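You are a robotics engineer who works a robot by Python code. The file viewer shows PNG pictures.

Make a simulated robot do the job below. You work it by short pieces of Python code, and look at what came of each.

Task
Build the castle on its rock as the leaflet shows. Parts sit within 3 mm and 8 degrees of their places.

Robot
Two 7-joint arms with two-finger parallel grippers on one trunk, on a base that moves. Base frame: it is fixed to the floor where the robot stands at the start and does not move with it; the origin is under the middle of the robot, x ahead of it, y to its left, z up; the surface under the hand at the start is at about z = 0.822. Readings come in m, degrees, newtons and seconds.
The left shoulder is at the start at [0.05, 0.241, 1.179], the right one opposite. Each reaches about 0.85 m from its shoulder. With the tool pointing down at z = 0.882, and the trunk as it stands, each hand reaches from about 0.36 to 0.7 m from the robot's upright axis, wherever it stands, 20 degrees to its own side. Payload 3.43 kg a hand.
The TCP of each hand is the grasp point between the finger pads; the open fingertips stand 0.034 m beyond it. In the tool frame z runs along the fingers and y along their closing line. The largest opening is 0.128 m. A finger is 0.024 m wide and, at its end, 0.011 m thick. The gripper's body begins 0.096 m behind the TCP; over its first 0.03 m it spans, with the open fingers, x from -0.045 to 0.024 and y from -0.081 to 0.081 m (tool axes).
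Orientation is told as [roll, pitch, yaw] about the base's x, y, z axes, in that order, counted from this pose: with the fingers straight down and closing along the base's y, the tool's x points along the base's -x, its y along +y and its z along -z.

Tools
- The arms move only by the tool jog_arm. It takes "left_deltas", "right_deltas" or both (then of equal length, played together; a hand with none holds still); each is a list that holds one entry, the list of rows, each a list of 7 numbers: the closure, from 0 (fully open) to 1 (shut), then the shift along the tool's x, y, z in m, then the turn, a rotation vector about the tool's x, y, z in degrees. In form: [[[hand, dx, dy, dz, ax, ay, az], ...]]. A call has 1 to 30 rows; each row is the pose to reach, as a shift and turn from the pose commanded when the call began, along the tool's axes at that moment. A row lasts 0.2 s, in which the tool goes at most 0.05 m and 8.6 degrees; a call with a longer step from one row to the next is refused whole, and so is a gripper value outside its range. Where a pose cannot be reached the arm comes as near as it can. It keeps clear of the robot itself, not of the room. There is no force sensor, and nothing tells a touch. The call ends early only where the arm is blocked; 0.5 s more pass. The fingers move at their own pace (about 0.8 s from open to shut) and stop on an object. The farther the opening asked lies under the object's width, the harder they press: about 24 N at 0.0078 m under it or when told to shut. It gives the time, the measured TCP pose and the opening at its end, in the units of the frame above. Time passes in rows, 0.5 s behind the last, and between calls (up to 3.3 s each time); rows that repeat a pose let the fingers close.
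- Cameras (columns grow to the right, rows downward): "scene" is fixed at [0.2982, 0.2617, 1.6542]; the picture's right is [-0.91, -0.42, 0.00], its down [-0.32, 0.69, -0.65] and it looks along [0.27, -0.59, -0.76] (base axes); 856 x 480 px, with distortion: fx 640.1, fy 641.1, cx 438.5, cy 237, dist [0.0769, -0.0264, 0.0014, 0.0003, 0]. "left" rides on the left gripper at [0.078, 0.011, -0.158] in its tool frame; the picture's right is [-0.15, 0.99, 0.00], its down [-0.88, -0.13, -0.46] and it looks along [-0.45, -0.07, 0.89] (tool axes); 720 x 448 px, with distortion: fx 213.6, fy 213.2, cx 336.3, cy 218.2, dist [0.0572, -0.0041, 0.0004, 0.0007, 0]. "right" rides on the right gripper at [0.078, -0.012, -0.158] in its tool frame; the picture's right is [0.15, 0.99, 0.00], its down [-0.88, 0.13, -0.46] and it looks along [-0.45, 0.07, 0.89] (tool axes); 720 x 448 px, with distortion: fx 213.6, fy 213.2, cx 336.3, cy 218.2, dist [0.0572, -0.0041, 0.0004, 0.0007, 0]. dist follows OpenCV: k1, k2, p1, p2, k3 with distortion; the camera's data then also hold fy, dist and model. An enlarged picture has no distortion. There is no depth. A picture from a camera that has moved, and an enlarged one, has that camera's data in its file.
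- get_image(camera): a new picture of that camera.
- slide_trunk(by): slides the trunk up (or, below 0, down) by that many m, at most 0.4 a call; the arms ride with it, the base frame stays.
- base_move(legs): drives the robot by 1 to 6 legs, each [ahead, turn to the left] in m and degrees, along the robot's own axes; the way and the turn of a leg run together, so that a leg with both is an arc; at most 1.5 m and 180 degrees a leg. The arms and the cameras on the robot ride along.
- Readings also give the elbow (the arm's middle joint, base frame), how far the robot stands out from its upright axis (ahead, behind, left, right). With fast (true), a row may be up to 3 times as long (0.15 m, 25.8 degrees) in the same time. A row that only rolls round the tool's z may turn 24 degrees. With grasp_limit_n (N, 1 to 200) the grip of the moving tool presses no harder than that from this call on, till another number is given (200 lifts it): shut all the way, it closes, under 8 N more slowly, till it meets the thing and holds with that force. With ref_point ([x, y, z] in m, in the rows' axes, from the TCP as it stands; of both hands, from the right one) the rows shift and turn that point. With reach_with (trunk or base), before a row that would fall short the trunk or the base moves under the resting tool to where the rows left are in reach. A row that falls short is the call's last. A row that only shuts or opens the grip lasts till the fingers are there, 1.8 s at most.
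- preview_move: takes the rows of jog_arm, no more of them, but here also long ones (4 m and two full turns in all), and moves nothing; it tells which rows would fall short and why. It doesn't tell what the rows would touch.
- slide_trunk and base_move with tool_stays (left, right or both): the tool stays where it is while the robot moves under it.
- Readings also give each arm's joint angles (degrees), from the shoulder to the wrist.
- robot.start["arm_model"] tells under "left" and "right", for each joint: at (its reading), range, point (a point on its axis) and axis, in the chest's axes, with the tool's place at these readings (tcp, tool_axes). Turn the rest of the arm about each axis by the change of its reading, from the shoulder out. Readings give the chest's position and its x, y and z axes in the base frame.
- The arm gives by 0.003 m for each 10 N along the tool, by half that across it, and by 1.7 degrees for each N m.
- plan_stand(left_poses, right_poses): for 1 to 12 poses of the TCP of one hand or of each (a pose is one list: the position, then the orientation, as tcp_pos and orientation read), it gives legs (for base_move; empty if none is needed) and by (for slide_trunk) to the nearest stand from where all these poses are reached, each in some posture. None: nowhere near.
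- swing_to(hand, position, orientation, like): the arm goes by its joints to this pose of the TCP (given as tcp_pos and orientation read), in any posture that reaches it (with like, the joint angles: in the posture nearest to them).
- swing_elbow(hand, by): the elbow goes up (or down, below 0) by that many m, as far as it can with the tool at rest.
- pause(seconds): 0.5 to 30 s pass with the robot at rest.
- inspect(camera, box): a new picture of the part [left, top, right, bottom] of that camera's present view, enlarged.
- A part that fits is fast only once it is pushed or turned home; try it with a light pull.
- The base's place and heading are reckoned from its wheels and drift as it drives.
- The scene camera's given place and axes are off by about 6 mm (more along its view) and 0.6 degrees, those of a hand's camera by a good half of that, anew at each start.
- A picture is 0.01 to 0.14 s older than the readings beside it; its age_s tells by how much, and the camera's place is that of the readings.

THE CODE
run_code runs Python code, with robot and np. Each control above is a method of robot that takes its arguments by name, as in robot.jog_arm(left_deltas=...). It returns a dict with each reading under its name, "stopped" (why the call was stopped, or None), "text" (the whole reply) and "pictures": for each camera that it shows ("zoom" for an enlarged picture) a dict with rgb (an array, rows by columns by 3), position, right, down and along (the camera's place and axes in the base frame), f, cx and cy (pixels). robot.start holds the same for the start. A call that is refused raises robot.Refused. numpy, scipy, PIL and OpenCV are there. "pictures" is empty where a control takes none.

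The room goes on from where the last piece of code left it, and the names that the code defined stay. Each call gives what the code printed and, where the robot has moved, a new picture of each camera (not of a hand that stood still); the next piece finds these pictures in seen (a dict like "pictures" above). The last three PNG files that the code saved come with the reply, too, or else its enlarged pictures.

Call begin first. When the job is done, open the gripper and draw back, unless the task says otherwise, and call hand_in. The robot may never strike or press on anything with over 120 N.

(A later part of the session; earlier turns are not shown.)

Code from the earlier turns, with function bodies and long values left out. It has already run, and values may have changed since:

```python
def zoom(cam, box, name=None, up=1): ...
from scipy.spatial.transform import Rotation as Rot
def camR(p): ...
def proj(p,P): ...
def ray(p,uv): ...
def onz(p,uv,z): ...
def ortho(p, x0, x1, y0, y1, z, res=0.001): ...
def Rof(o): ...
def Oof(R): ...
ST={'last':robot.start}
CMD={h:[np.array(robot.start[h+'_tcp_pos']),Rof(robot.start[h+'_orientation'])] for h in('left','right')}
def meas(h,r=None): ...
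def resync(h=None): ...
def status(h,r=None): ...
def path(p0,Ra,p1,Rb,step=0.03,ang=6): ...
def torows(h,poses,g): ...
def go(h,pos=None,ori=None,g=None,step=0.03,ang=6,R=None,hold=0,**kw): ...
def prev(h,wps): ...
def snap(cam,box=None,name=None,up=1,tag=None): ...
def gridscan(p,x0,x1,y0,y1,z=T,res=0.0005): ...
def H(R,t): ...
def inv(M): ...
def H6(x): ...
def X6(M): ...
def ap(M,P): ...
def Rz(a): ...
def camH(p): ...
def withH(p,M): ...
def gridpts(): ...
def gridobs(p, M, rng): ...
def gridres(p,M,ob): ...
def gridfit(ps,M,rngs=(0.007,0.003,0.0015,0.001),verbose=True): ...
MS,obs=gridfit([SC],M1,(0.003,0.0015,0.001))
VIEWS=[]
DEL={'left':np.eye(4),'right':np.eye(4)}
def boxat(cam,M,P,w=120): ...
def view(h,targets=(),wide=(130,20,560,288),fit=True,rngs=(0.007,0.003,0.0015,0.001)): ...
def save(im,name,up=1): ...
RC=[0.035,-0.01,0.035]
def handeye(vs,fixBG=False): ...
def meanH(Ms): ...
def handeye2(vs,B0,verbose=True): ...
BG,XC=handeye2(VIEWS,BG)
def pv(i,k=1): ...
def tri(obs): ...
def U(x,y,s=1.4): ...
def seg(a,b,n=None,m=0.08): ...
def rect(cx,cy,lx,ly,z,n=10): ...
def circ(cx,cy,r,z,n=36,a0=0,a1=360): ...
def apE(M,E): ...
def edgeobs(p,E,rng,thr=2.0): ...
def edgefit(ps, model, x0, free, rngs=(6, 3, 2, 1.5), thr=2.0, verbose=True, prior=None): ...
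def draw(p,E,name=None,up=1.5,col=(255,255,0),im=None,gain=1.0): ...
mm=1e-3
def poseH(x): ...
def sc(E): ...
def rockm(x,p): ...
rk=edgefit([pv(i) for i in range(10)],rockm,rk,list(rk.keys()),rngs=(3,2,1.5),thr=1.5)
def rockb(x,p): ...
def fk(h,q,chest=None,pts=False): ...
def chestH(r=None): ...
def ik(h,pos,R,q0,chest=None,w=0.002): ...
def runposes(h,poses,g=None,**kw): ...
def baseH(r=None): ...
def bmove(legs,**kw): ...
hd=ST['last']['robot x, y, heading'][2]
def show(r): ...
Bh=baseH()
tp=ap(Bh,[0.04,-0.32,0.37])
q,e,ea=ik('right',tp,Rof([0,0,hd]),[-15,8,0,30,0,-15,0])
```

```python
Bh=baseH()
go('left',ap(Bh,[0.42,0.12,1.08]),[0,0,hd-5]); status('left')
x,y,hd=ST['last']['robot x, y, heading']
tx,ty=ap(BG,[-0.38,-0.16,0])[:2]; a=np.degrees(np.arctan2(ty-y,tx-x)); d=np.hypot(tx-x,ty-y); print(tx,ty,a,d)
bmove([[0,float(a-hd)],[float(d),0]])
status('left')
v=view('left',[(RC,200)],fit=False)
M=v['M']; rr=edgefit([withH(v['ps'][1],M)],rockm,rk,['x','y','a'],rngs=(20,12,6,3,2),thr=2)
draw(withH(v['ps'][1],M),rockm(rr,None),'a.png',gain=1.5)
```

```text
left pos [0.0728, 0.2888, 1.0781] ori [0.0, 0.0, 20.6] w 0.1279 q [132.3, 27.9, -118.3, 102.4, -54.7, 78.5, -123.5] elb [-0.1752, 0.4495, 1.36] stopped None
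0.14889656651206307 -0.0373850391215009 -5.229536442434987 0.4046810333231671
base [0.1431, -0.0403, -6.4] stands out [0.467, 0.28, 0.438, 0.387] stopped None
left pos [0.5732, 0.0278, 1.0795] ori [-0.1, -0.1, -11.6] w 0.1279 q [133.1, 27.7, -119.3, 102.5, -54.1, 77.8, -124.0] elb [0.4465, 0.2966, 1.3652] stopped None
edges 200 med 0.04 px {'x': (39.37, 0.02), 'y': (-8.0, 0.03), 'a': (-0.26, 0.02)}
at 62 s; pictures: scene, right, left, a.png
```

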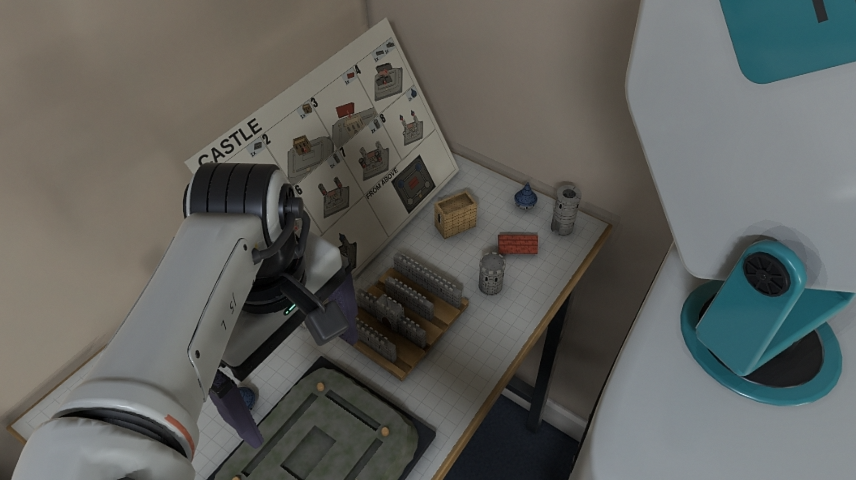

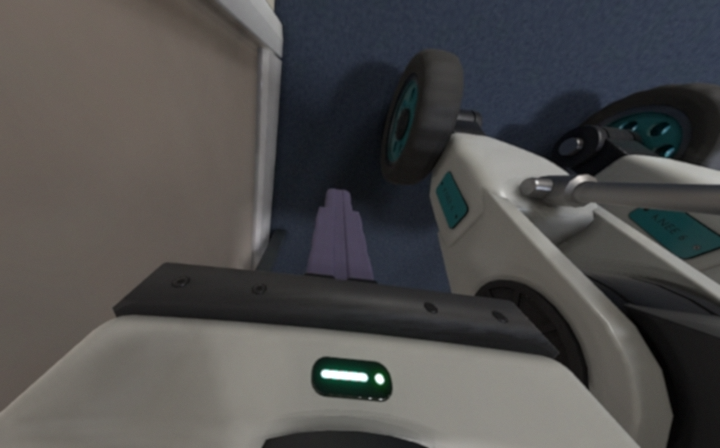

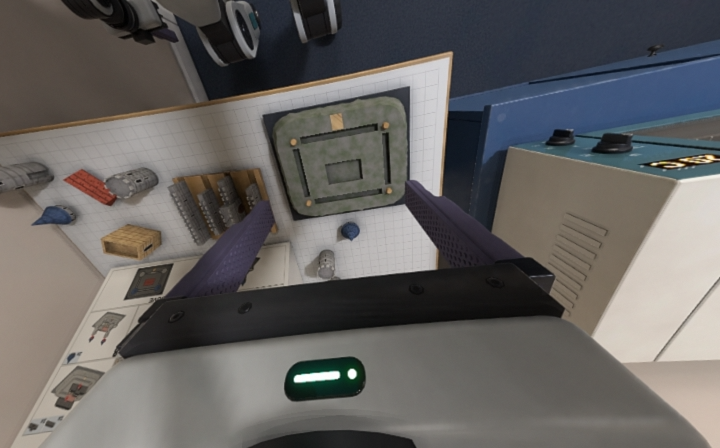

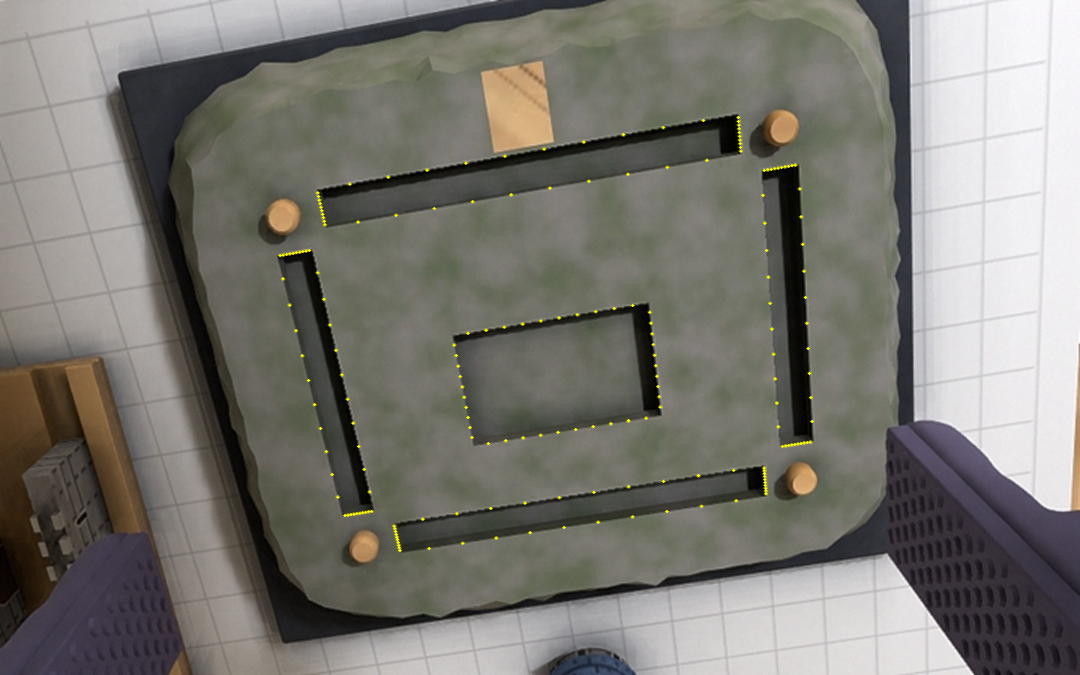

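```python
pn=seen['left']; pnG=withH(pn,inv(BG)@camH(pn)@DEL['left'])
p0=withH(pn,VIEWS[0]['M']); p9=withH(pn,VIEWS[9]['M'])
print('stove top corner',tri([(pnG,(678,181)),(p0,(668,293))]),'bottom',tri([(pnG,(507,148)),(p0,(478,214)),(p9,(528,234))]))
print('cabinet corner',tri([(pnG,(486,106)),(p0,(466,176)),(p9,(497,190))]))
BG0=BG.copy()
LOC={'BG':BG.copy(),'CG':None,'n':0}
def cmdH(): return H(CMD['left'][1],CMD['left'][0])
def tcpH(): p,R=meas('left'); return H(R,p)
def flat(M):
    return H(Rz(np.degrees(np.arctan2(M[1,0],M[0,0]))),M[:3,3])
def toolG_reading(): return inv(LOC['BG'])@tcpH()
def look(targets=(),wide=(130,40,560,308),rngs=(0.005,0.002,0.001),verbose=True,M0=None):
    p=snap('left',wide); ps=[p]
    M=toolG_reading()@XC['left'] if M0 is None else M0
    for t in targets:
        ps.append(snap('left',boxat('left',M,t[0],t[1]) if len(t)==2 else t))
    Mp=M.copy()
    M,obs=gridfit(ps,M,rngs,verbose=False)
    Tg=M@inv(XC['left'])
    res=np.concatenate([gridres(q,M,o) for q,o in zip(ps,obs)])
    # update maps (pivot at the tool)
    def upd(Tb):
        Rm=Tb[:3,:3]@Tg[:3,:3].T; return np.degrees(np.arctan2(Rm[1,0],Rm[0,0]))
    a=upd(tcpH()); a0=np.degrees(np.arctan2(LOC['BG'][1,0],LOC['BG'][0,0])); w=1/(min(LOC['n'],3)+1)
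    a=a0+w*(a-a0); tb=ap(LOC['BG'],Tg[:3,3]); tb=tb+w*(tcpH()[:3,3]-tb)
    LOC['BG']=H(Rz(a),tb-Rz(a)@Tg[:3,3]); LOC['n']+=1
    LOC['T']=Tg; LOC['cmd']=cmdH()
    v=dict(h='left',ps=ps,M=M,obs=obs,given=camH(p),tcp=tcpH(),cmd=cmdH(),id=len(VIEWS),base=ST['last']['robot x, y, heading'],T=Tg,w=ST['last']['left_width'])
    VIEWS.append(v)
    if verbose: print('view',v['id'],'n',len(res),'r %.2f'%np.median(np.abs(res)),'prior err',((M@inv(XC['left']))[:3,3]-(Mp@inv(XC['left']))[:3,3]).round(4)*1e3,'toolG',(Tg[:3,3]*1e3).round(2),Oof(Tg[:3,:3]).round(2))
    return v
v=look([(RC,200)],rngs=(0.008,0.004,0.002,0.001))
edgefit([pv(v['id'])],rockm,rk,['x','y','a'],rngs=(3,2),thr=2)
def fingm(x,p):
    out=[]
    for s in (1,-1):
        y=s*x['w']/2
        out+= [seg((-x['hw'],y,x['tz']),(x['hw'],y,x['tz']),10,0.2),seg((-x['hw'],y,x['tz']),(-x['hw'],y,x['tz']-45),14),seg((x['hw'],y,x['tz']),(x['hw'],y,x['tz']-45),14)]
    return apE(poseH(x),sc(np.vstack(out)))
pt=withH(snap('left',[190,140,480,321]),XC['left'])
fx=dict(x=0,y=0,a=0,w=127.9,hw=12,tz=34)
draw(pt,fingm(fx,None),'a.png',gain=2,up=1.7)
```

```text
stove top corner (array([0.0142, 0.2265, 0.2728]), np.float64(0.026795844873981487)) bottom (array([ 0.0774,  0.3151, -0.0344]), np.float64(0.0024059628804744566))
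cabinet corner (array([-0.0034,  0.2775, -0.0585]), np.float64(0.0013681104328526772))
view 16 n 955 r 0.09 prior err [-2.8  0.7 -0.4] toolG [ 23.23 -20.01 256.24] [-0.1  -0.16 -1.18]
edges 200 med 0.04 px {'x': (36.41, 0.02), 'y': (-9.59, 0.02), 'a': (0.02, 0.02)}
at 62 s; pictures: a.png
```

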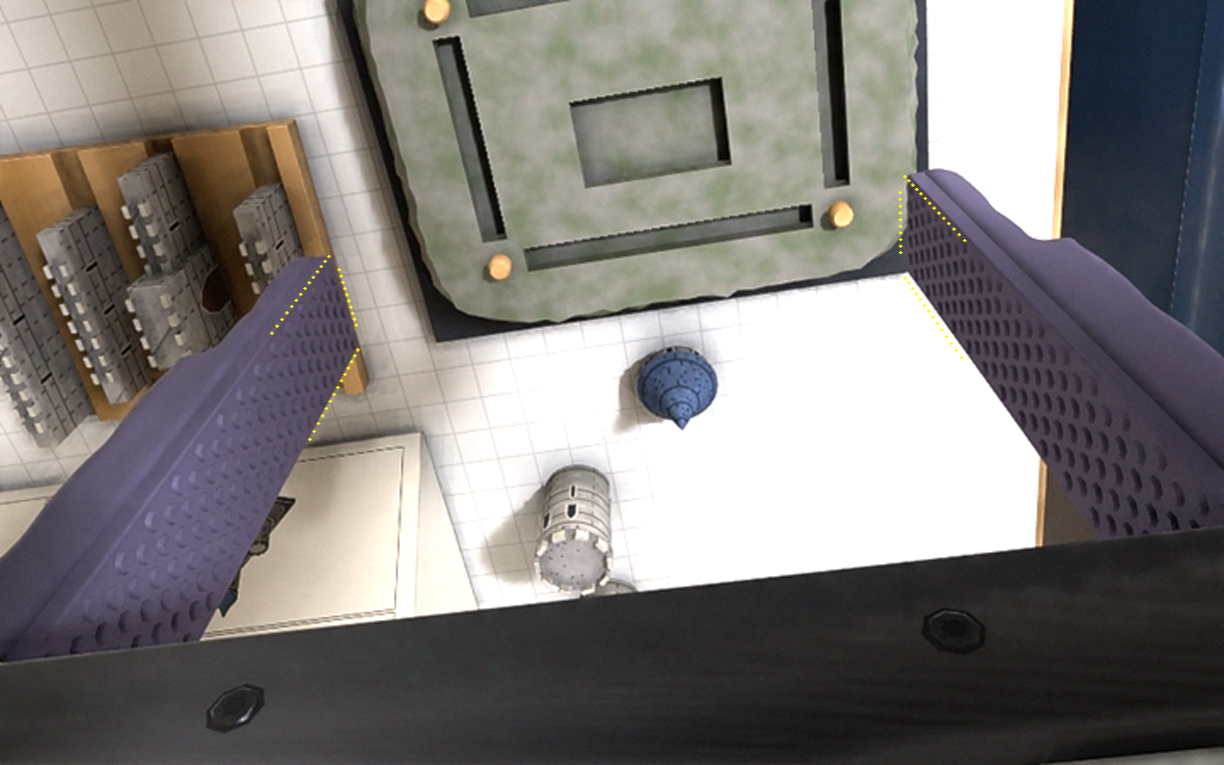

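```python
ptO=pt
go('left',g=1.0,hold=1); status('left')
ptC=withH(snap('left',[270,160,430,300]),XC['left'])
E=sc(np.vstack([seg((12,0,34),(12,0,-70),30),seg((12,-11,34),(12,11,34),12,0)]+[seg((12,-25,z),(12,25,z),11,0) for z in (14,-6,-26,-46)]))
draw(ptC,E,'a.png',gain=2,up=1.7)
Tg=toolG_reading()
z=snap('scene',boxat('scene',MS,ap(Tg,[0,0,-0.03]),200),'b.png',1.4)
```

```text
left pos [0.5754, 0.0283, 1.0785] ori [-0.1, -0.1, -11.5] w 0.0001 q [133.0, 27.7, -119.3, 102.5, -54.1, 77.8, -124.0] elb [0.4472, 0.2951, 1.3676] stopped None
at 63 s; pictures: scene, left, a.png, b.png
```

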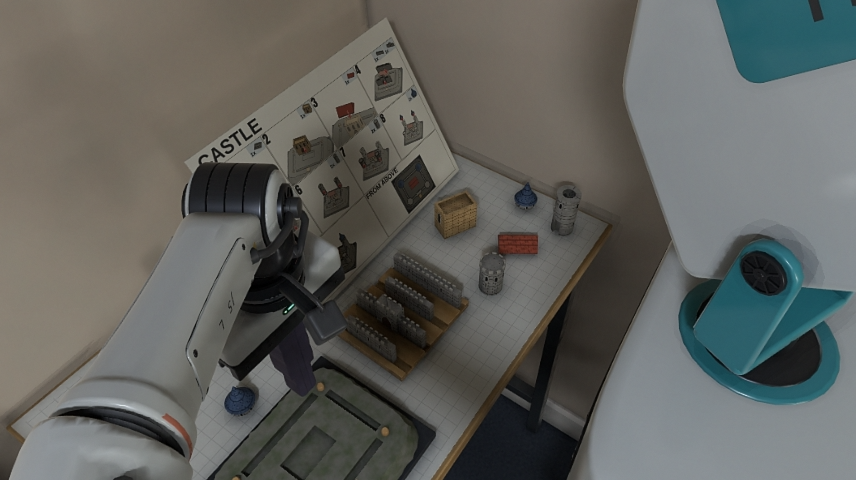

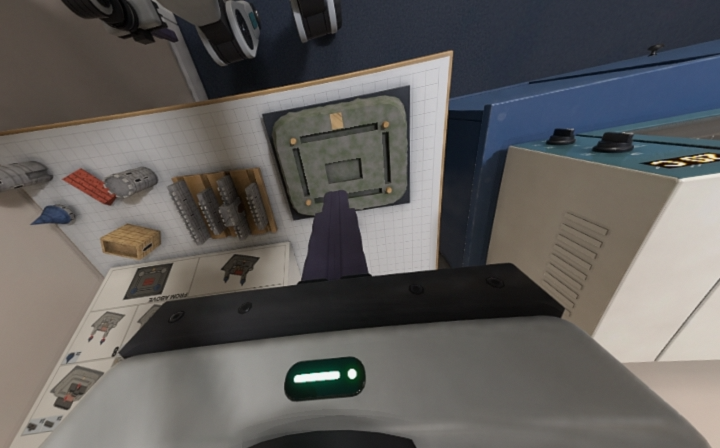

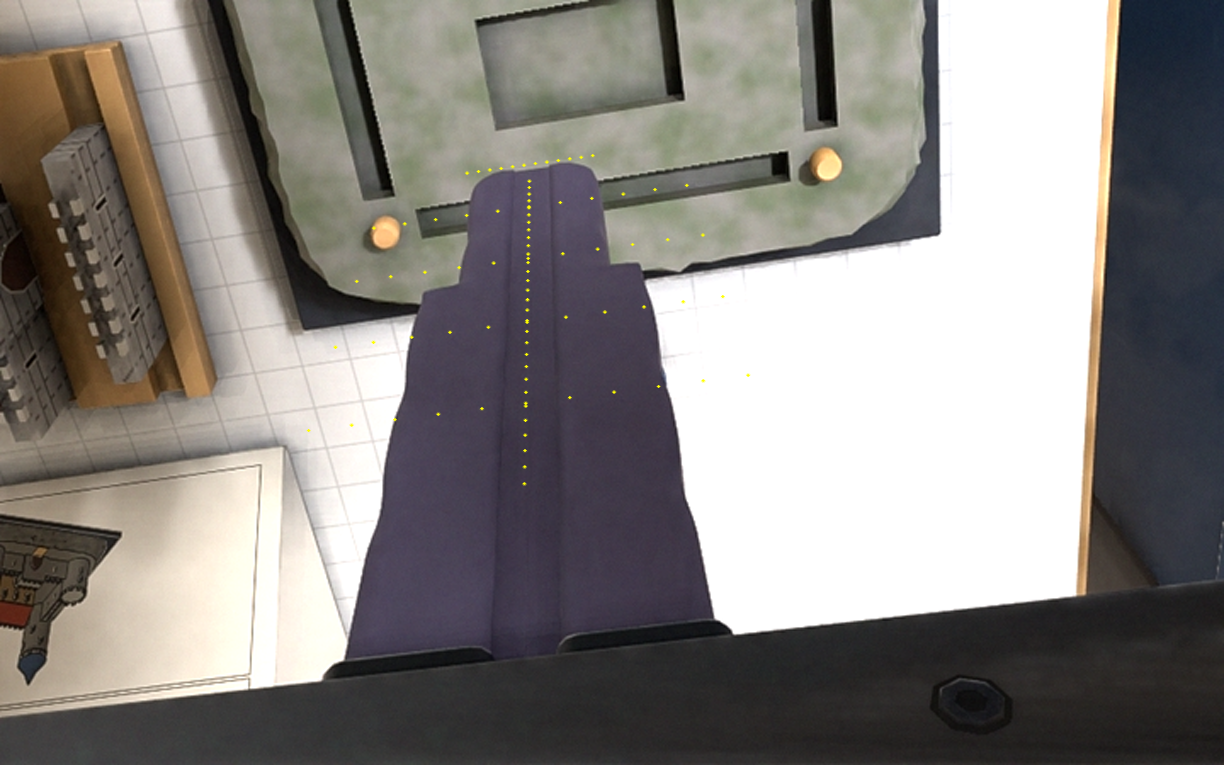

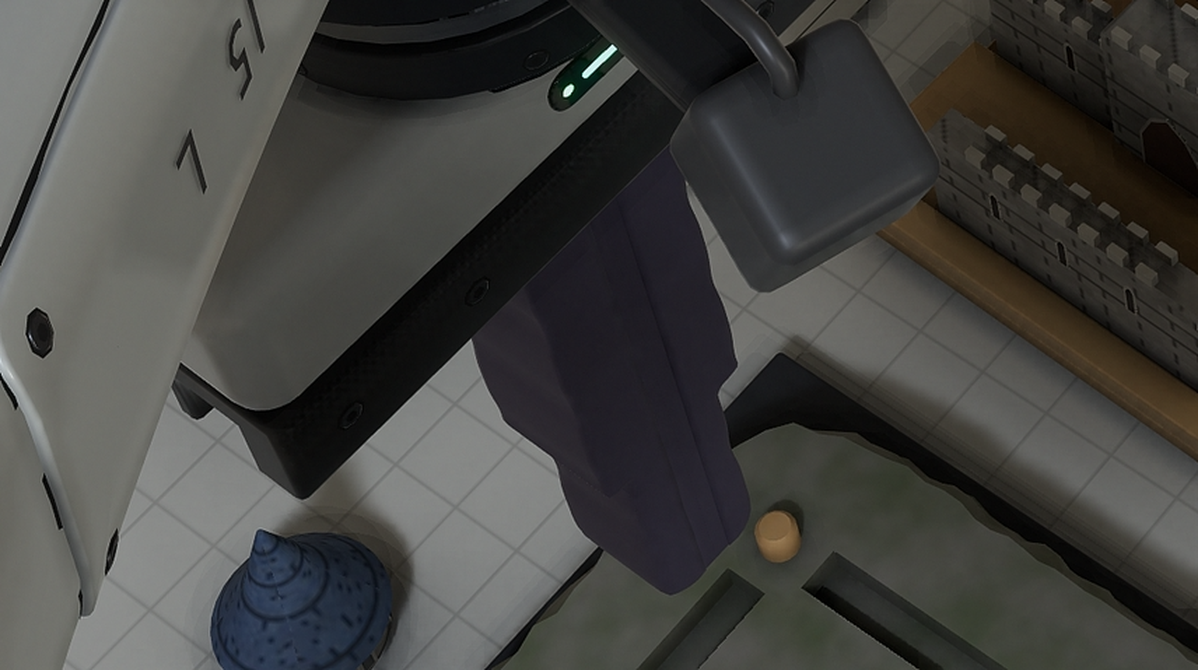

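```python
def anchor():
    LOC['T']=toolG_reading(); LOC['cmd']=cmdH()
def G2cmd(T):
    Rb=LOC['BG'][:3,:3]; T0=LOC['T']; C=LOC['cmd']
    return C[:3,3]+Rb@(T[:3,3]-T0[:3,3]), Rb@T[:3,:3]@T0[:3,:3].T@Rb.T@C[:3,:3]
def TG(pos,yaw=0,roll=0,pitch=0): return H(Rof([roll,pitch,yaw]),np.array(pos,float)*mm)
def curG():
    Rb=LOC['BG'][:3,:3]; T0=LOC['T']; C=LOC['cmd']
    return H(Rb.T@CMD['left'][1]@C[:3,:3].T@Rb@T0[:3,:3],T0[:3,3]+Rb.T@(CMD['left'][0]-C[:3,3]))
class Bad(Exception): pass
def goT(T,g=None,step=0.03,ang=6,hold=1,**kw):
    p,R=G2cmd(T); r=go('left',p,R=R,g=g,step=step,ang=ang,hold=hold,**kw)
    if ST['bad']: anchor(); status('left'); raise Bad()
    return r
def goG(pos,yaw,**kw):
    # turns by way of yaw numbers, so that long turns go the intended way round
    T0=curG(); y0=LOC.get('yaw',Oof(T0[:3,:3])[2]); ym=Oof(T0[:3,:3])[2]; y0=ym+360*np.round((y0-ym)/360)
    if abs(yaw-y0)>150:
        goT(TG((T0[:3,3]/mm+np.array(pos))/2,(yaw+y0)/2),**kw)
    LOC['yaw']=yaw
    return goT(TG(pos,yaw),**kw)
def headG(): return ST['last']['robot x, y, heading'][2]-np.degrees(np.arctan2(LOC['BG'][1,0],LOC['BG'][0,0]))
def turnto(th):
    d=float(th-headG()); bmove([[0,d]]); anchor(); LOC['n']=0; LOC['yaw']=LOC.get('yaw',0)+d
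    print('headG %.1f'%headG(),'baseG',ap(inv(LOC['BG']),baseH()[:3,3])[:2],'toolG',(LOC['T'][:3,3]/mm).round(0),Oof(LOC['T'][:3,:3]).round(0))
def st():
    r=ST['last']; Tg=toolG_reading()
    print('toolG(read)',(Tg[:3,3]/mm).round(1),Oof(Tg[:3,:3]).round(1),'w',r['left_width'],'q',r['left_joint angles'],'elbG',ap(inv(LOC['BG']),r['left_elbow']).round(2))
def grip(w): return float(np.clip(1-w/128.,0,1))
go('left',g=0.0,hold=1)
turnto(-18)
goG([60,-240,170],0); st()
v=look([([0.10,-0.245,0.03],190)],rngs=(0.008,0.004,0.002,0.001)); save(v['ps'][1]['rgb'],'a.png',1.5)
goG([90,-245,170],90); st()
v=look([([0.10,-0.245,0.03],190)]); save(v['ps'][1]['rgb'],'b.png',1.5)
```

```text
base [0.1431, -0.0399, -28.8] stands out [0.468, 0.28, 0.438, 0.387] stopped None
headG -18.4 baseG [-0.3875 -0.1644] toolG [  50. -186.  255.] [ -0.   0. -23.]
toolG(read) [  61.2 -240.5  171.5] [ 0.1 -0.1 -0.3] w 0.1279 q [124.5, 15.6, -125.3, 96.0, -56.3, 66.1, -99.5] elbG [0.   0.03 0.52]
view 17 n 767 r 0.07 prior err [-0.3  0.8 -0.2] toolG [  60.9  -239.68  171.29] [ 0.07 -0.01 -0.09]
toolG(read) [  86.9 -244.6  169.6] [-0.1 -0.1 90.3] w 0.1279 q [123.4, 13.7, -127.6, 89.7, -54.2, 66.2, -14.2] elbG [-0.    0.02  0.51]
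view 18 n 440 r 0.11 prior err [ 1.3 -0.2 -0. ] toolG [  88.29 -244.78  169.57] [-0.17 -0.15 90.35]
at 72 s; pictures: scene, right, left, a.png, b.png
```

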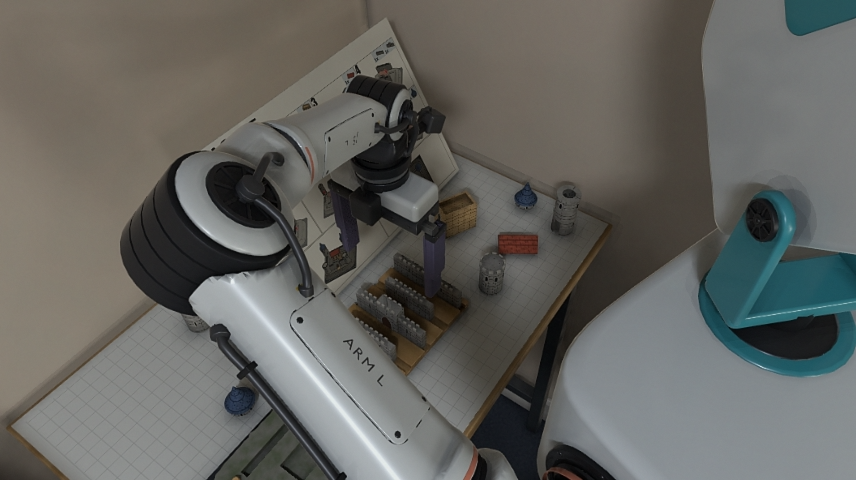

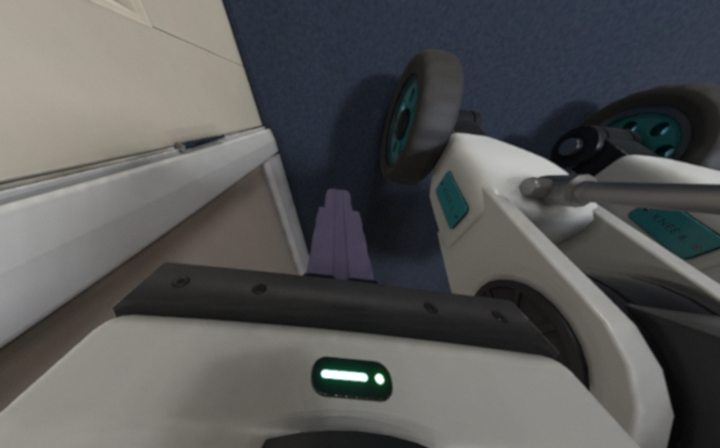

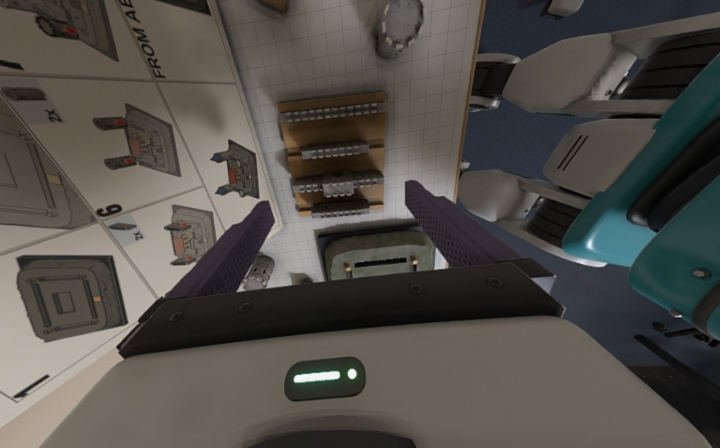

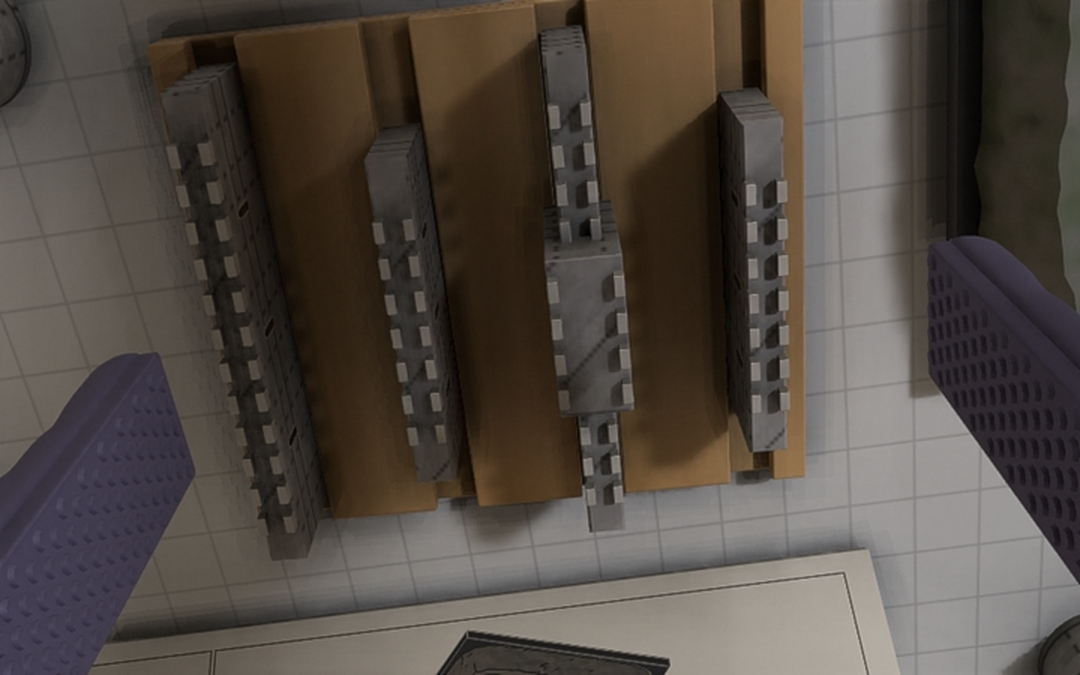

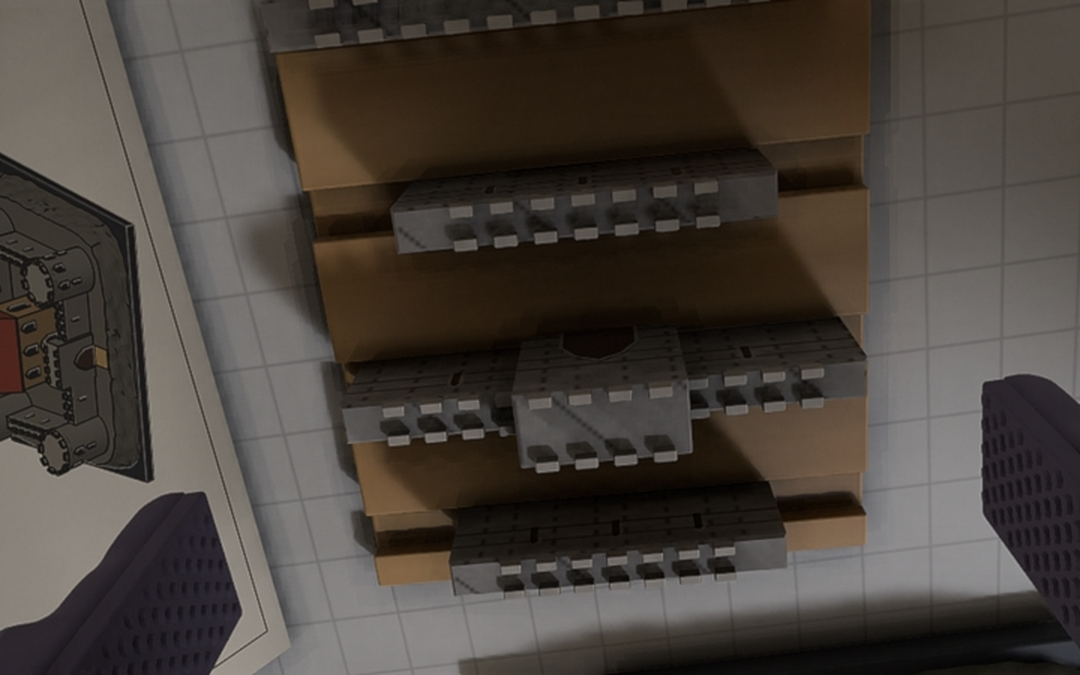

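```python
pk={'A_n-':[(366,157),(776,171)],'A_n+':[(407,152),(777,216)],'A_f-':[(420,481),(392,210)],'A_f+':[(452,477),(399,254)],
'G_n-':[(541,45),(866,356)],'G_n+':[(584,41),(866,395)],'G_f-':[(591,532),(343,409)],'G_f+':[(624,529),(350,444)],
'GH_n-':[(546,262),(687,383)],'GH_n+':[(621,255),(692,452)],'GH_f-':[(562,416),(513,398)],'GH_f+':[(633,409),(521,467)],
'B_n-':[(743,122),(786,538)],'B_n+':[(783,117),(786,569)],'B_f-':[(753,451),(451,567)],'B_f+':[(786,447),(456,595)],'L_f+':[(307,557),(270,53)],
'rack_n+':[(713,-5),(864,473)],'rack_f':[(805,477),(379,585)]}
for n,l in pk.items():
    X,e=tri([(pv(i),U(*uv,1.5)) for i,uv in zip((17,18),l)]); print(n,X*1e3,round(e*1e3,2))
print(onz(pv(17),[U(*a,1.5) for a in [(162,96),(212,92),(273,560),(307,557)]],0.046)*1e3)
goG([40,-245,200],20)
turnto(-55)
goG([50,-430,180],-10); st()
v=look([([0.12,-0.46,0.03],120),([0.01,-0.48,0.01],120)],rngs=(0.008,0.004,0.002,0.001)); save(v['ps'][1]['rgb'],'a.png',1.5);save(v['ps'][2]['rgb'],'b.png',1.5)
```

```text
A_n- [  42.5842 -278.6592   43.1384] 0.07
A_n+ [  42.9624 -268.8886   42.741 ] 0.11
A_f- [ 128.6035 -282.347    44.9924] 0.1
A_f+ [ 128.5024 -273.1997   46.1129] 0.41
G_n- [  23.9578 -233.8504   42.5459] 0.48
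G_n+ [  24.4212 -224.1546   42.7009] 0.38
G_f- [ 149.5127 -239.1778   47.4134] 0.09
G_f+ [ 149.8934 -230.2637   47.3736] 0.12
GH_n- [  67.8272 -239.4962   63.2381] 0.13
GH_n+ [  68.6019 -222.5854   62.6702] 0.23
GH_f- [ 106.9412 -241.2931   62.9644] 0.08
GH_f+ [ 108.1446 -224.0763   61.5742] 0.07
B_n- [  46.6955 -190.4901   46.5265] 0.1
B_n+ [  47.1677 -181.124    45.2677] 0.06
B_f- [ 132.0304 -193.9966   46.4016] 0.02
B_f+ [ 132.571  -185.2966   45.3584] 0.11
L_f+ [ 147.2846 -317.5222   45.2128] 0.04
rack_n+ [  21.5833 -192.0035   16.1683] 0.62
rack_f [ 160.3743 -175.469    12.9644] 0.28
[[  21.5163 -321.3233   46.    ]
 [  22.3168 -309.8049   46.    ]
 [ 146.4248 -326.7095   46.    ]
 [ 146.8559 -317.2548   46.    ]]
base [0.1412, -0.0399, -66.6] stands out [0.492, 0.28, 0.389, 0.387] stopped None
headG -56.0 baseG [-0.3893 -0.1657] toolG [ -95. -490.  199.] [  0.  -0. -18.]
toolG(read) [  51.8 -428.3  178.5] [  0.2   0.  -10.3] w 0.1279 q [121.4, 40.8, -121.5, 101.0, -68.5, 76.9, -83.5] elbG [ 0.12 -0.14  0.47]
view 19 n 652 r 0.12 prior err [1.  4.  1.7] toolG [  52.74 -424.33  180.19] [ 0.08 -0.05 -9.82]
at 78 s; pictures: scene, right, left, a.png, b.png
```

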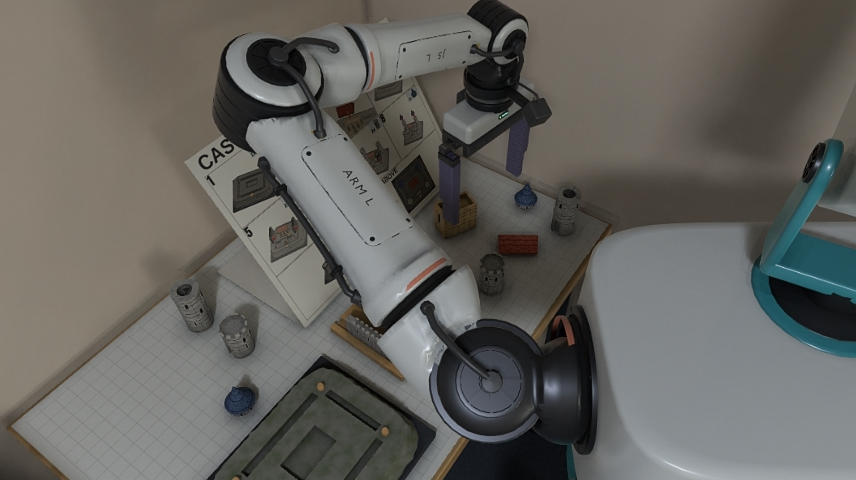

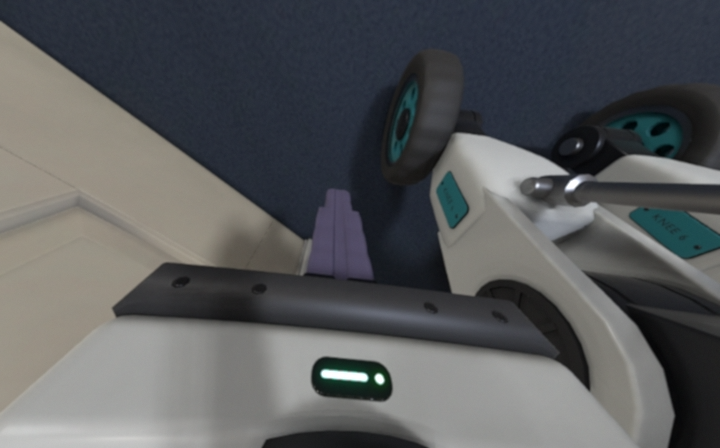

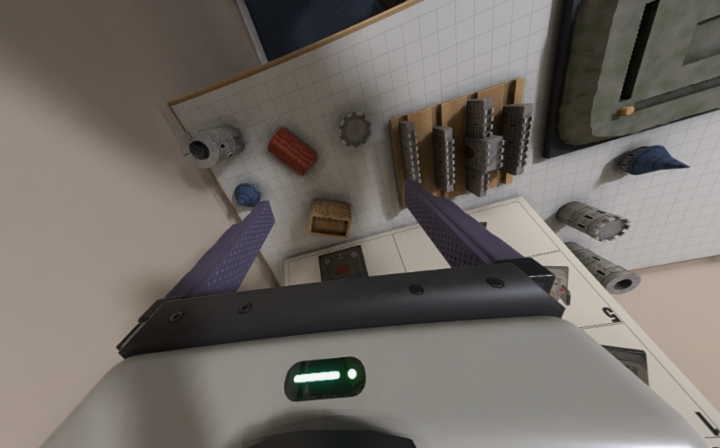

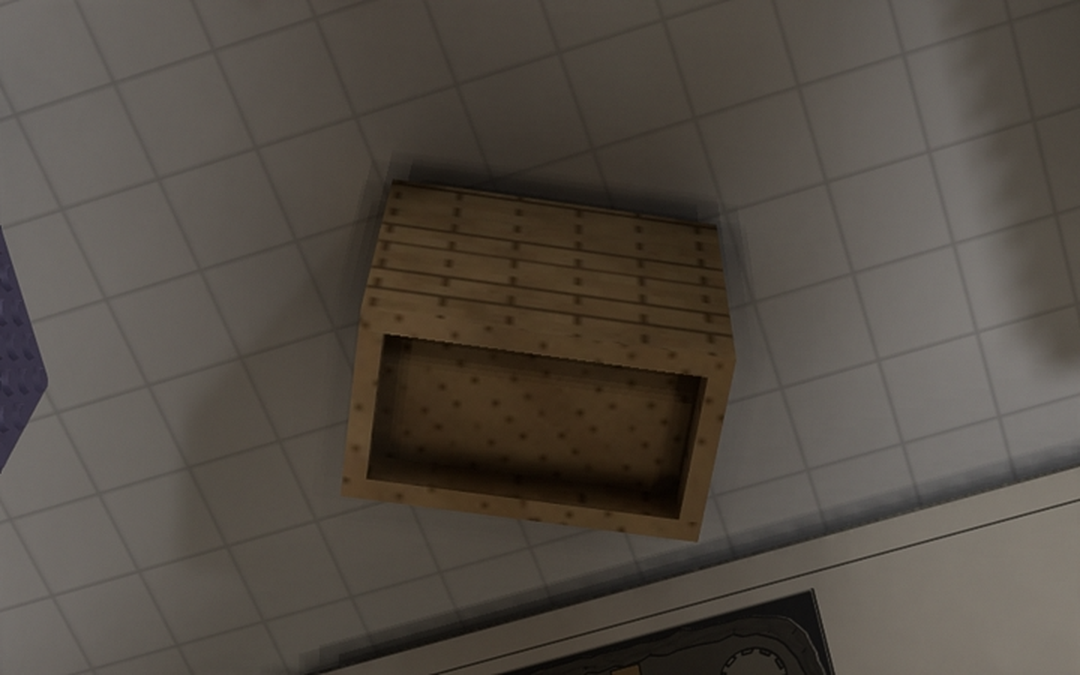

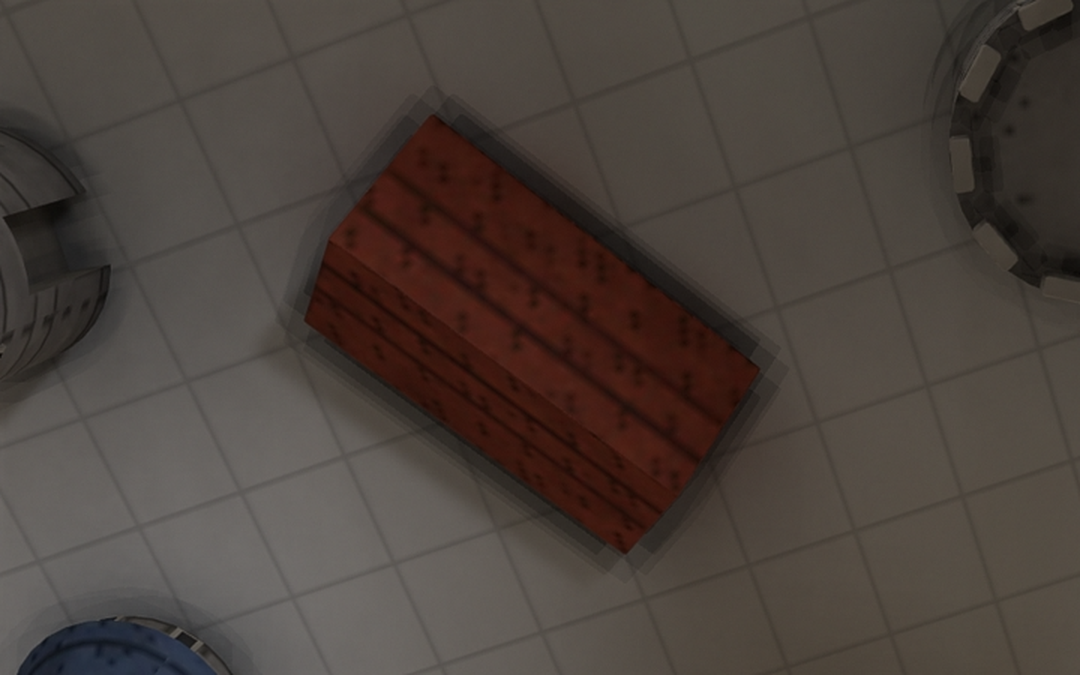

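```python
def vis_edges(V,F,cam,n=12,m=0.1):
    # convex polyhedron, V mm in part frame, cam in part frame
    V=np.array(V,float); c=V.mean(0); S={}
    for f in F:
        nn=np.cross(V[f[1]]-V[f[0]],V[f[2]]-V[f[0]]); nn/=np.linalg.norm(nn)
        if nn@(V[f[0]]-c)<0: nn=-nn
        d=cam-V[f].mean(0)
        if nn@d/np.linalg.norm(d)>0.03:
            for i in range(len(f)): S[tuple(sorted((f[i],f[(i+1)%len(f)])))]=1
    return list(S)
BOXF=[[0,1,2,3],[4,5,6,7],[0,1,5,4],[1,2,6,5],[2,3,7,6],[3,0,4,7]]
def boxV(lx,ly,z0,z1,cx=0,cy=0): return np.array([(cx+sx*lx/2,cy+sy*ly/2,z) for z in(z0,z1) for sx,sy in((-1,-1),(1,-1),(1,1),(-1,1))],float)
def camin(x,p): return ap(inv(poseH(x)),p['position'])/mm
def mk_hall(x0):
    def f(x,p):
        V=boxV(x['W'],x['L'],0,x['H']); ed=vis_edges(boxV(x0['W'],x0['L'],0,x0['H']),BOXF,camin(x0,p))
        E=[seg(V[a],V[b],12) for a,b in ed]+[rect(0,0,x['w'],x['l'],x['H'],12)]
        return apE(poseH(x),sc(np.vstack(E)))
    return f
p=pv(19,1); print(onz(p,[U(*a,1.5) for a in [(393,181),(718,228)]],0)*1e3)
print(tri([(p,U(362,312,1.5)),(pv(13),U(350,426))]),tri([(p,U(342,495,1.5)),(pv(13),U(230,433))]))
p=pv(19,2)
for a,b in [((433,114),(729,154)),((761,368),(637,368)),((627,553),(516,309)),((305,320),(602,86)),((329,241),(666,112)),((672,502),(572,348))]:
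    print(tri([(p,U(*a,1.5)),(pv(13),U(*b))]))
```

```text
[[  94.3663 -477.9409    0.    ]
 [ 122.8636 -422.1634    0.    ]]
(array([ 0.0965, -0.4784,  0.0543]), np.float64(0.0008940201453555031)) (array([ 0.125 , -0.4934,  0.0582]), np.float64(0.0001876172259779252))
(array([-0.0253, -0.4811,  0.0048]), np.float64(6.276068944149935e-05))
(array([ 0.0276, -0.4453,  0.0046]), np.float64(0.00019350768892704696))
(array([ 0.0498, -0.4785,  0.0056]), np.float64(0.0002333623044176643))
(array([-0.0033, -0.5132,  0.0088]), np.float64(1.5750301848361972e-05))
(array([-0.0142, -0.498 ,  0.0282]), np.float64(0.0003470129496030834))
(array([ 0.0382, -0.4623,  0.0326]), np.float64(0.0004573093360557287))
at 78 s; pictures: none, as the robot has not moved
```

```python
goG([70,-460,170],63); st()
v=look([([0.124,-0.458,0.03],120),([0.012,-0.48,0.01],120)])
zs=withH(snap('scene',[420,170,590,300]),MS)
ha0=dict(x=124.2,y=-458,a=-27,W=35,L=61,H=56,w=27,l=53)
ps=[pv(19,1),pv(20,1),pv(13),pv(11),pv(12)]
ha=edgefit(ps,mk_hall(ha0),ha0,list(ha0),rngs=(8,5,3,2,1.5),thr=1.5)
draw(pv(20,1),mk_hall(ha)(ha,pv(20,1)),'a.png',gain=1.8)
def mk_roof(x0):
    def f(x,p):
        W,L,ze,zr=x['W'],x['L'],x['ze'],x['zr']
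        E=[seg((0,-L/2,zr),(0,L/2,zr),14)]
        for s in(1,-1):
            E+=[seg((s*W/2,-L/2,ze),(s*W/2,L/2,ze),14),seg((s*W/2,-L/2,ze),(0,-L/2,zr),10),seg((s*W/2,L/2,ze),(0,L/2,zr),10)]
        return apE(poseH(x),sc(np.vstack(E)))
    return f
ro0=dict(x=12.2,y=-479.7,a=-56,W=39.5,L=64,ze=6,zr=30)
ps=[pv(19,2),pv(20,2),pv(13),pv(11),pv(12)]
ro=edgefit(ps,mk_roof(ro0),ro0,list(ro0),rngs=(8,5,3,2,1.5),thr=1.5)
draw(pv(20,2),mk_roof(ro)(ro,None),'b.png',gain=1.8)
draw(zs,np.vstack([mk_roof(ro)(ro,None),mk_hall(ha)(ha,zs)]),'c.png',gain=1.5)
```

```text
toolG(read) [  68.9 -462.2  171.3] [-0.2 -0.2 63.7] w 0.1279 q [120.2, 33.3, -125.7, 90.3, -64.2, 73.8, -16.0] elbG [ 0.1  -0.18  0.49]
view 20 n 513 r 0.14 prior err [ 0.9 -0.5 -1.3] toolG [  69.81 -462.71  170.01] [-0.02 -0.28 63.49]
edges 635 med 0.15 px {'x': (123.21, 0.02), 'y': (-457.99, 0.01), 'a': (-26.84, 0.04), 'W': (35.95, 0.04), 'L': (61.99, 0.03), 'H': (58.08, 0.05), 'w': (27.88, 0.04), 'l': (53.86, 0.04)}
edges 410 med 0.20 px {'x': (12.02, 0.02), 'y': (-479.51, 0.02), 'a': (-56.13, 0.05), 'W': (40.15, 0.04), 'L': (63.87, 0.04), 'ze': (7.41, 0.1), 'zr': (29.68, 0.11)}
at 81 s; pictures: scene, left, a.png, b.png, c.png
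```

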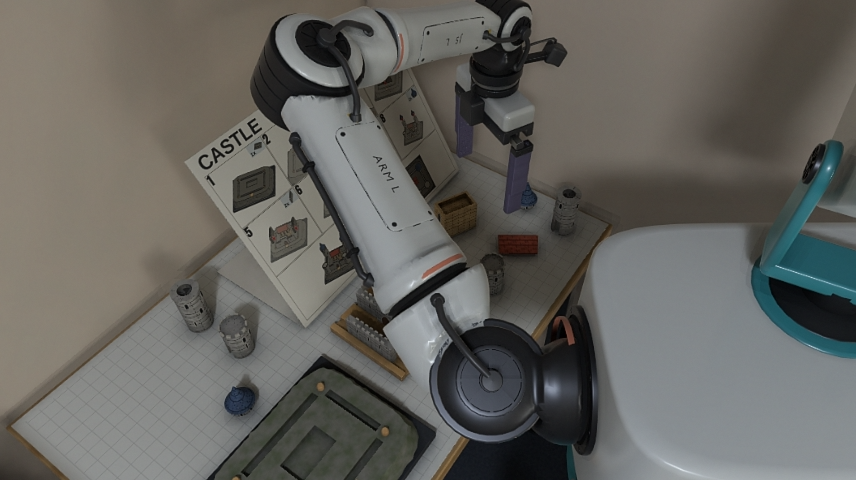

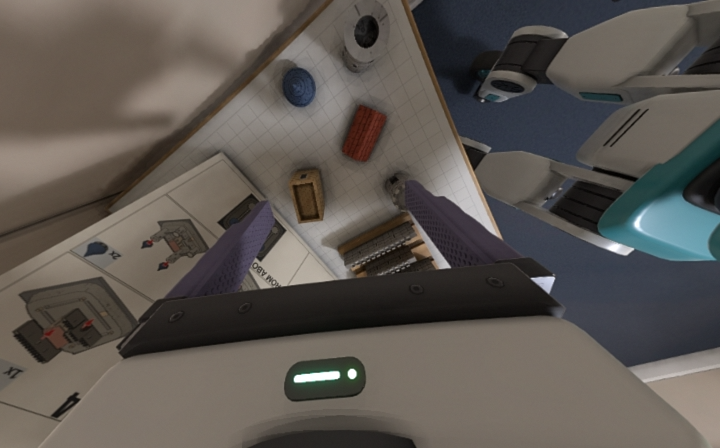

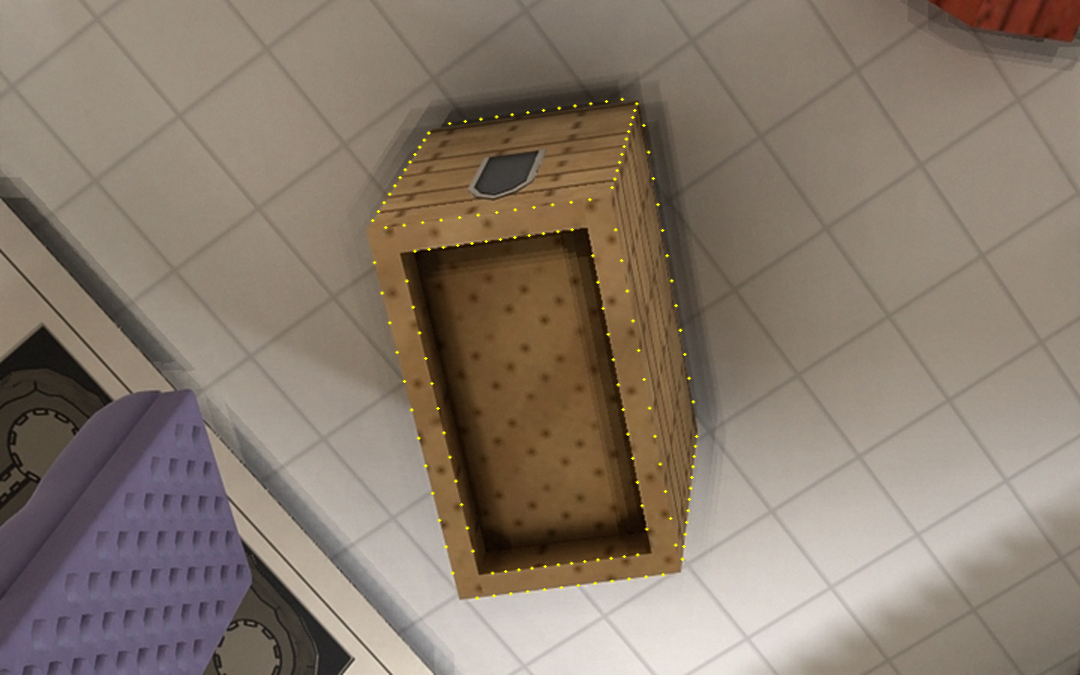

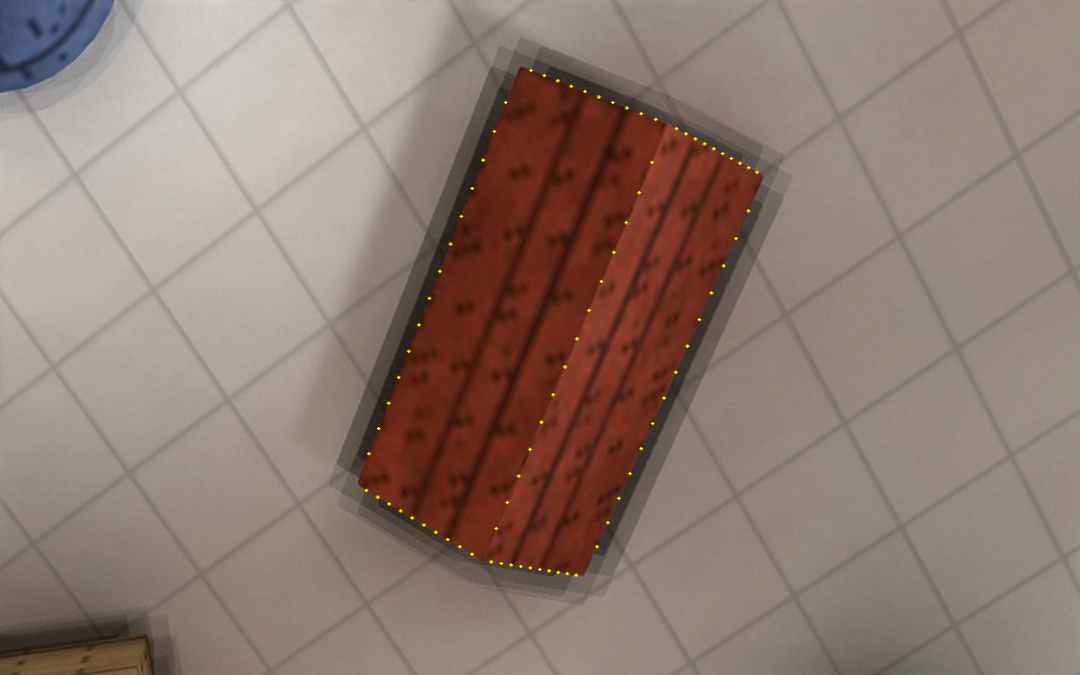

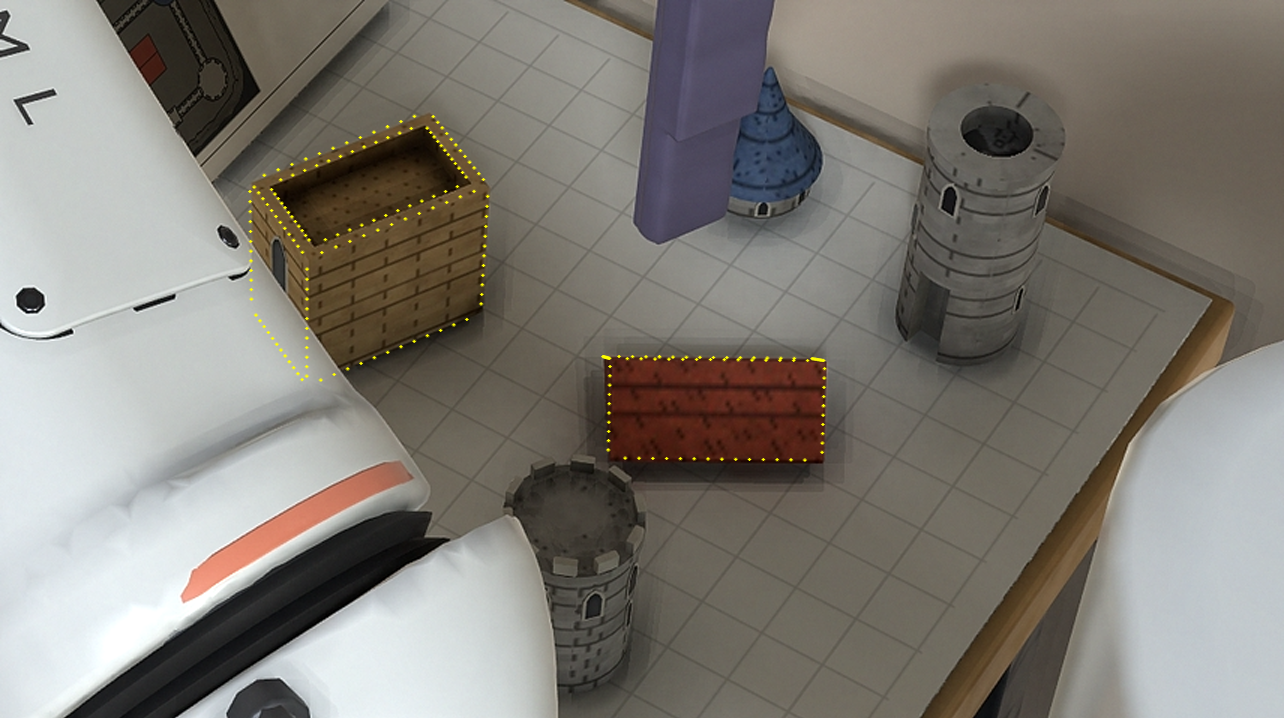

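```python
GOFF=np.array([0,0.0006,0])
def gpose(pos,yaw):
    T=TG(pos,yaw); return T@H(np.eye(3),-GOFF)
def perr(T,Tt):
    return (T[:3,3]-Tt[:3,3])/mm, Rot.from_matrix(T[:3,:3]@Tt[:3,:3].T).as_rotvec(degrees=True)
def servo(Tt,tol=0.35,atol=0.25,n=4,targets=(),g=None,**kw):
    for i in range(n):
        goT(Tt,g=g,**kw)
        v=look(targets,verbose=False); e,a=perr(v['T'],Tt)
        print(' servo',v['id'],'err mm',e.round(2),'deg',a.round(2))
        if np.abs(e[:2]).max()<tol and abs(e[2])<2*tol and np.abs(a).max()<atol: break
    return v
goG([ha['x']-10,ha['y'],150],ha['a'],g=grip(84))
Tt=gpose([ha['x'],ha['y'],105],ha['a'])
v=servo(Tt,targets=[([0.123,-0.458,0.04],130)]); st()
h2=edgefit([pv(v['id'])],mk_hall(ha),ha,['x','y','a'],rngs=(4,2,1.5),thr=1.5)
draw(pv(v['id']),mk_hall(h2)(h2,pv(v['id'])),'a.png',gain=1.8)
```

```text
servo 21 err mm [-1.77  1.39 -1.46] deg [ 0.24  0.4  -0.09]
 servo 22 err mm [-0.04 -0.85  0.47] deg [-0.17  0.13 -0.09]
 servo 23 err mm [-0.69  0.88 -0.62] deg [ 0.1  -0.3  -0.12]
 servo 24 err mm [1.48 0.28 1.04] deg [-0.22  0.1  -0.08]
toolG(read) [ 123.7 -458.8  105.7] [ -0.2   0.  -26.9] w 0.0835 q [107.1, 38.4, -119.9, 83.2, -73.7, 73.1, -112.9] elbG [ 0.13 -0.17  0.42]
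edges 126 med 0.14 px {'x': (123.38, 0.02), 'y': (-457.93, 0.01), 'a': (-26.86, 0.05)}
at 87 s; pictures: scene, left, a.png
```

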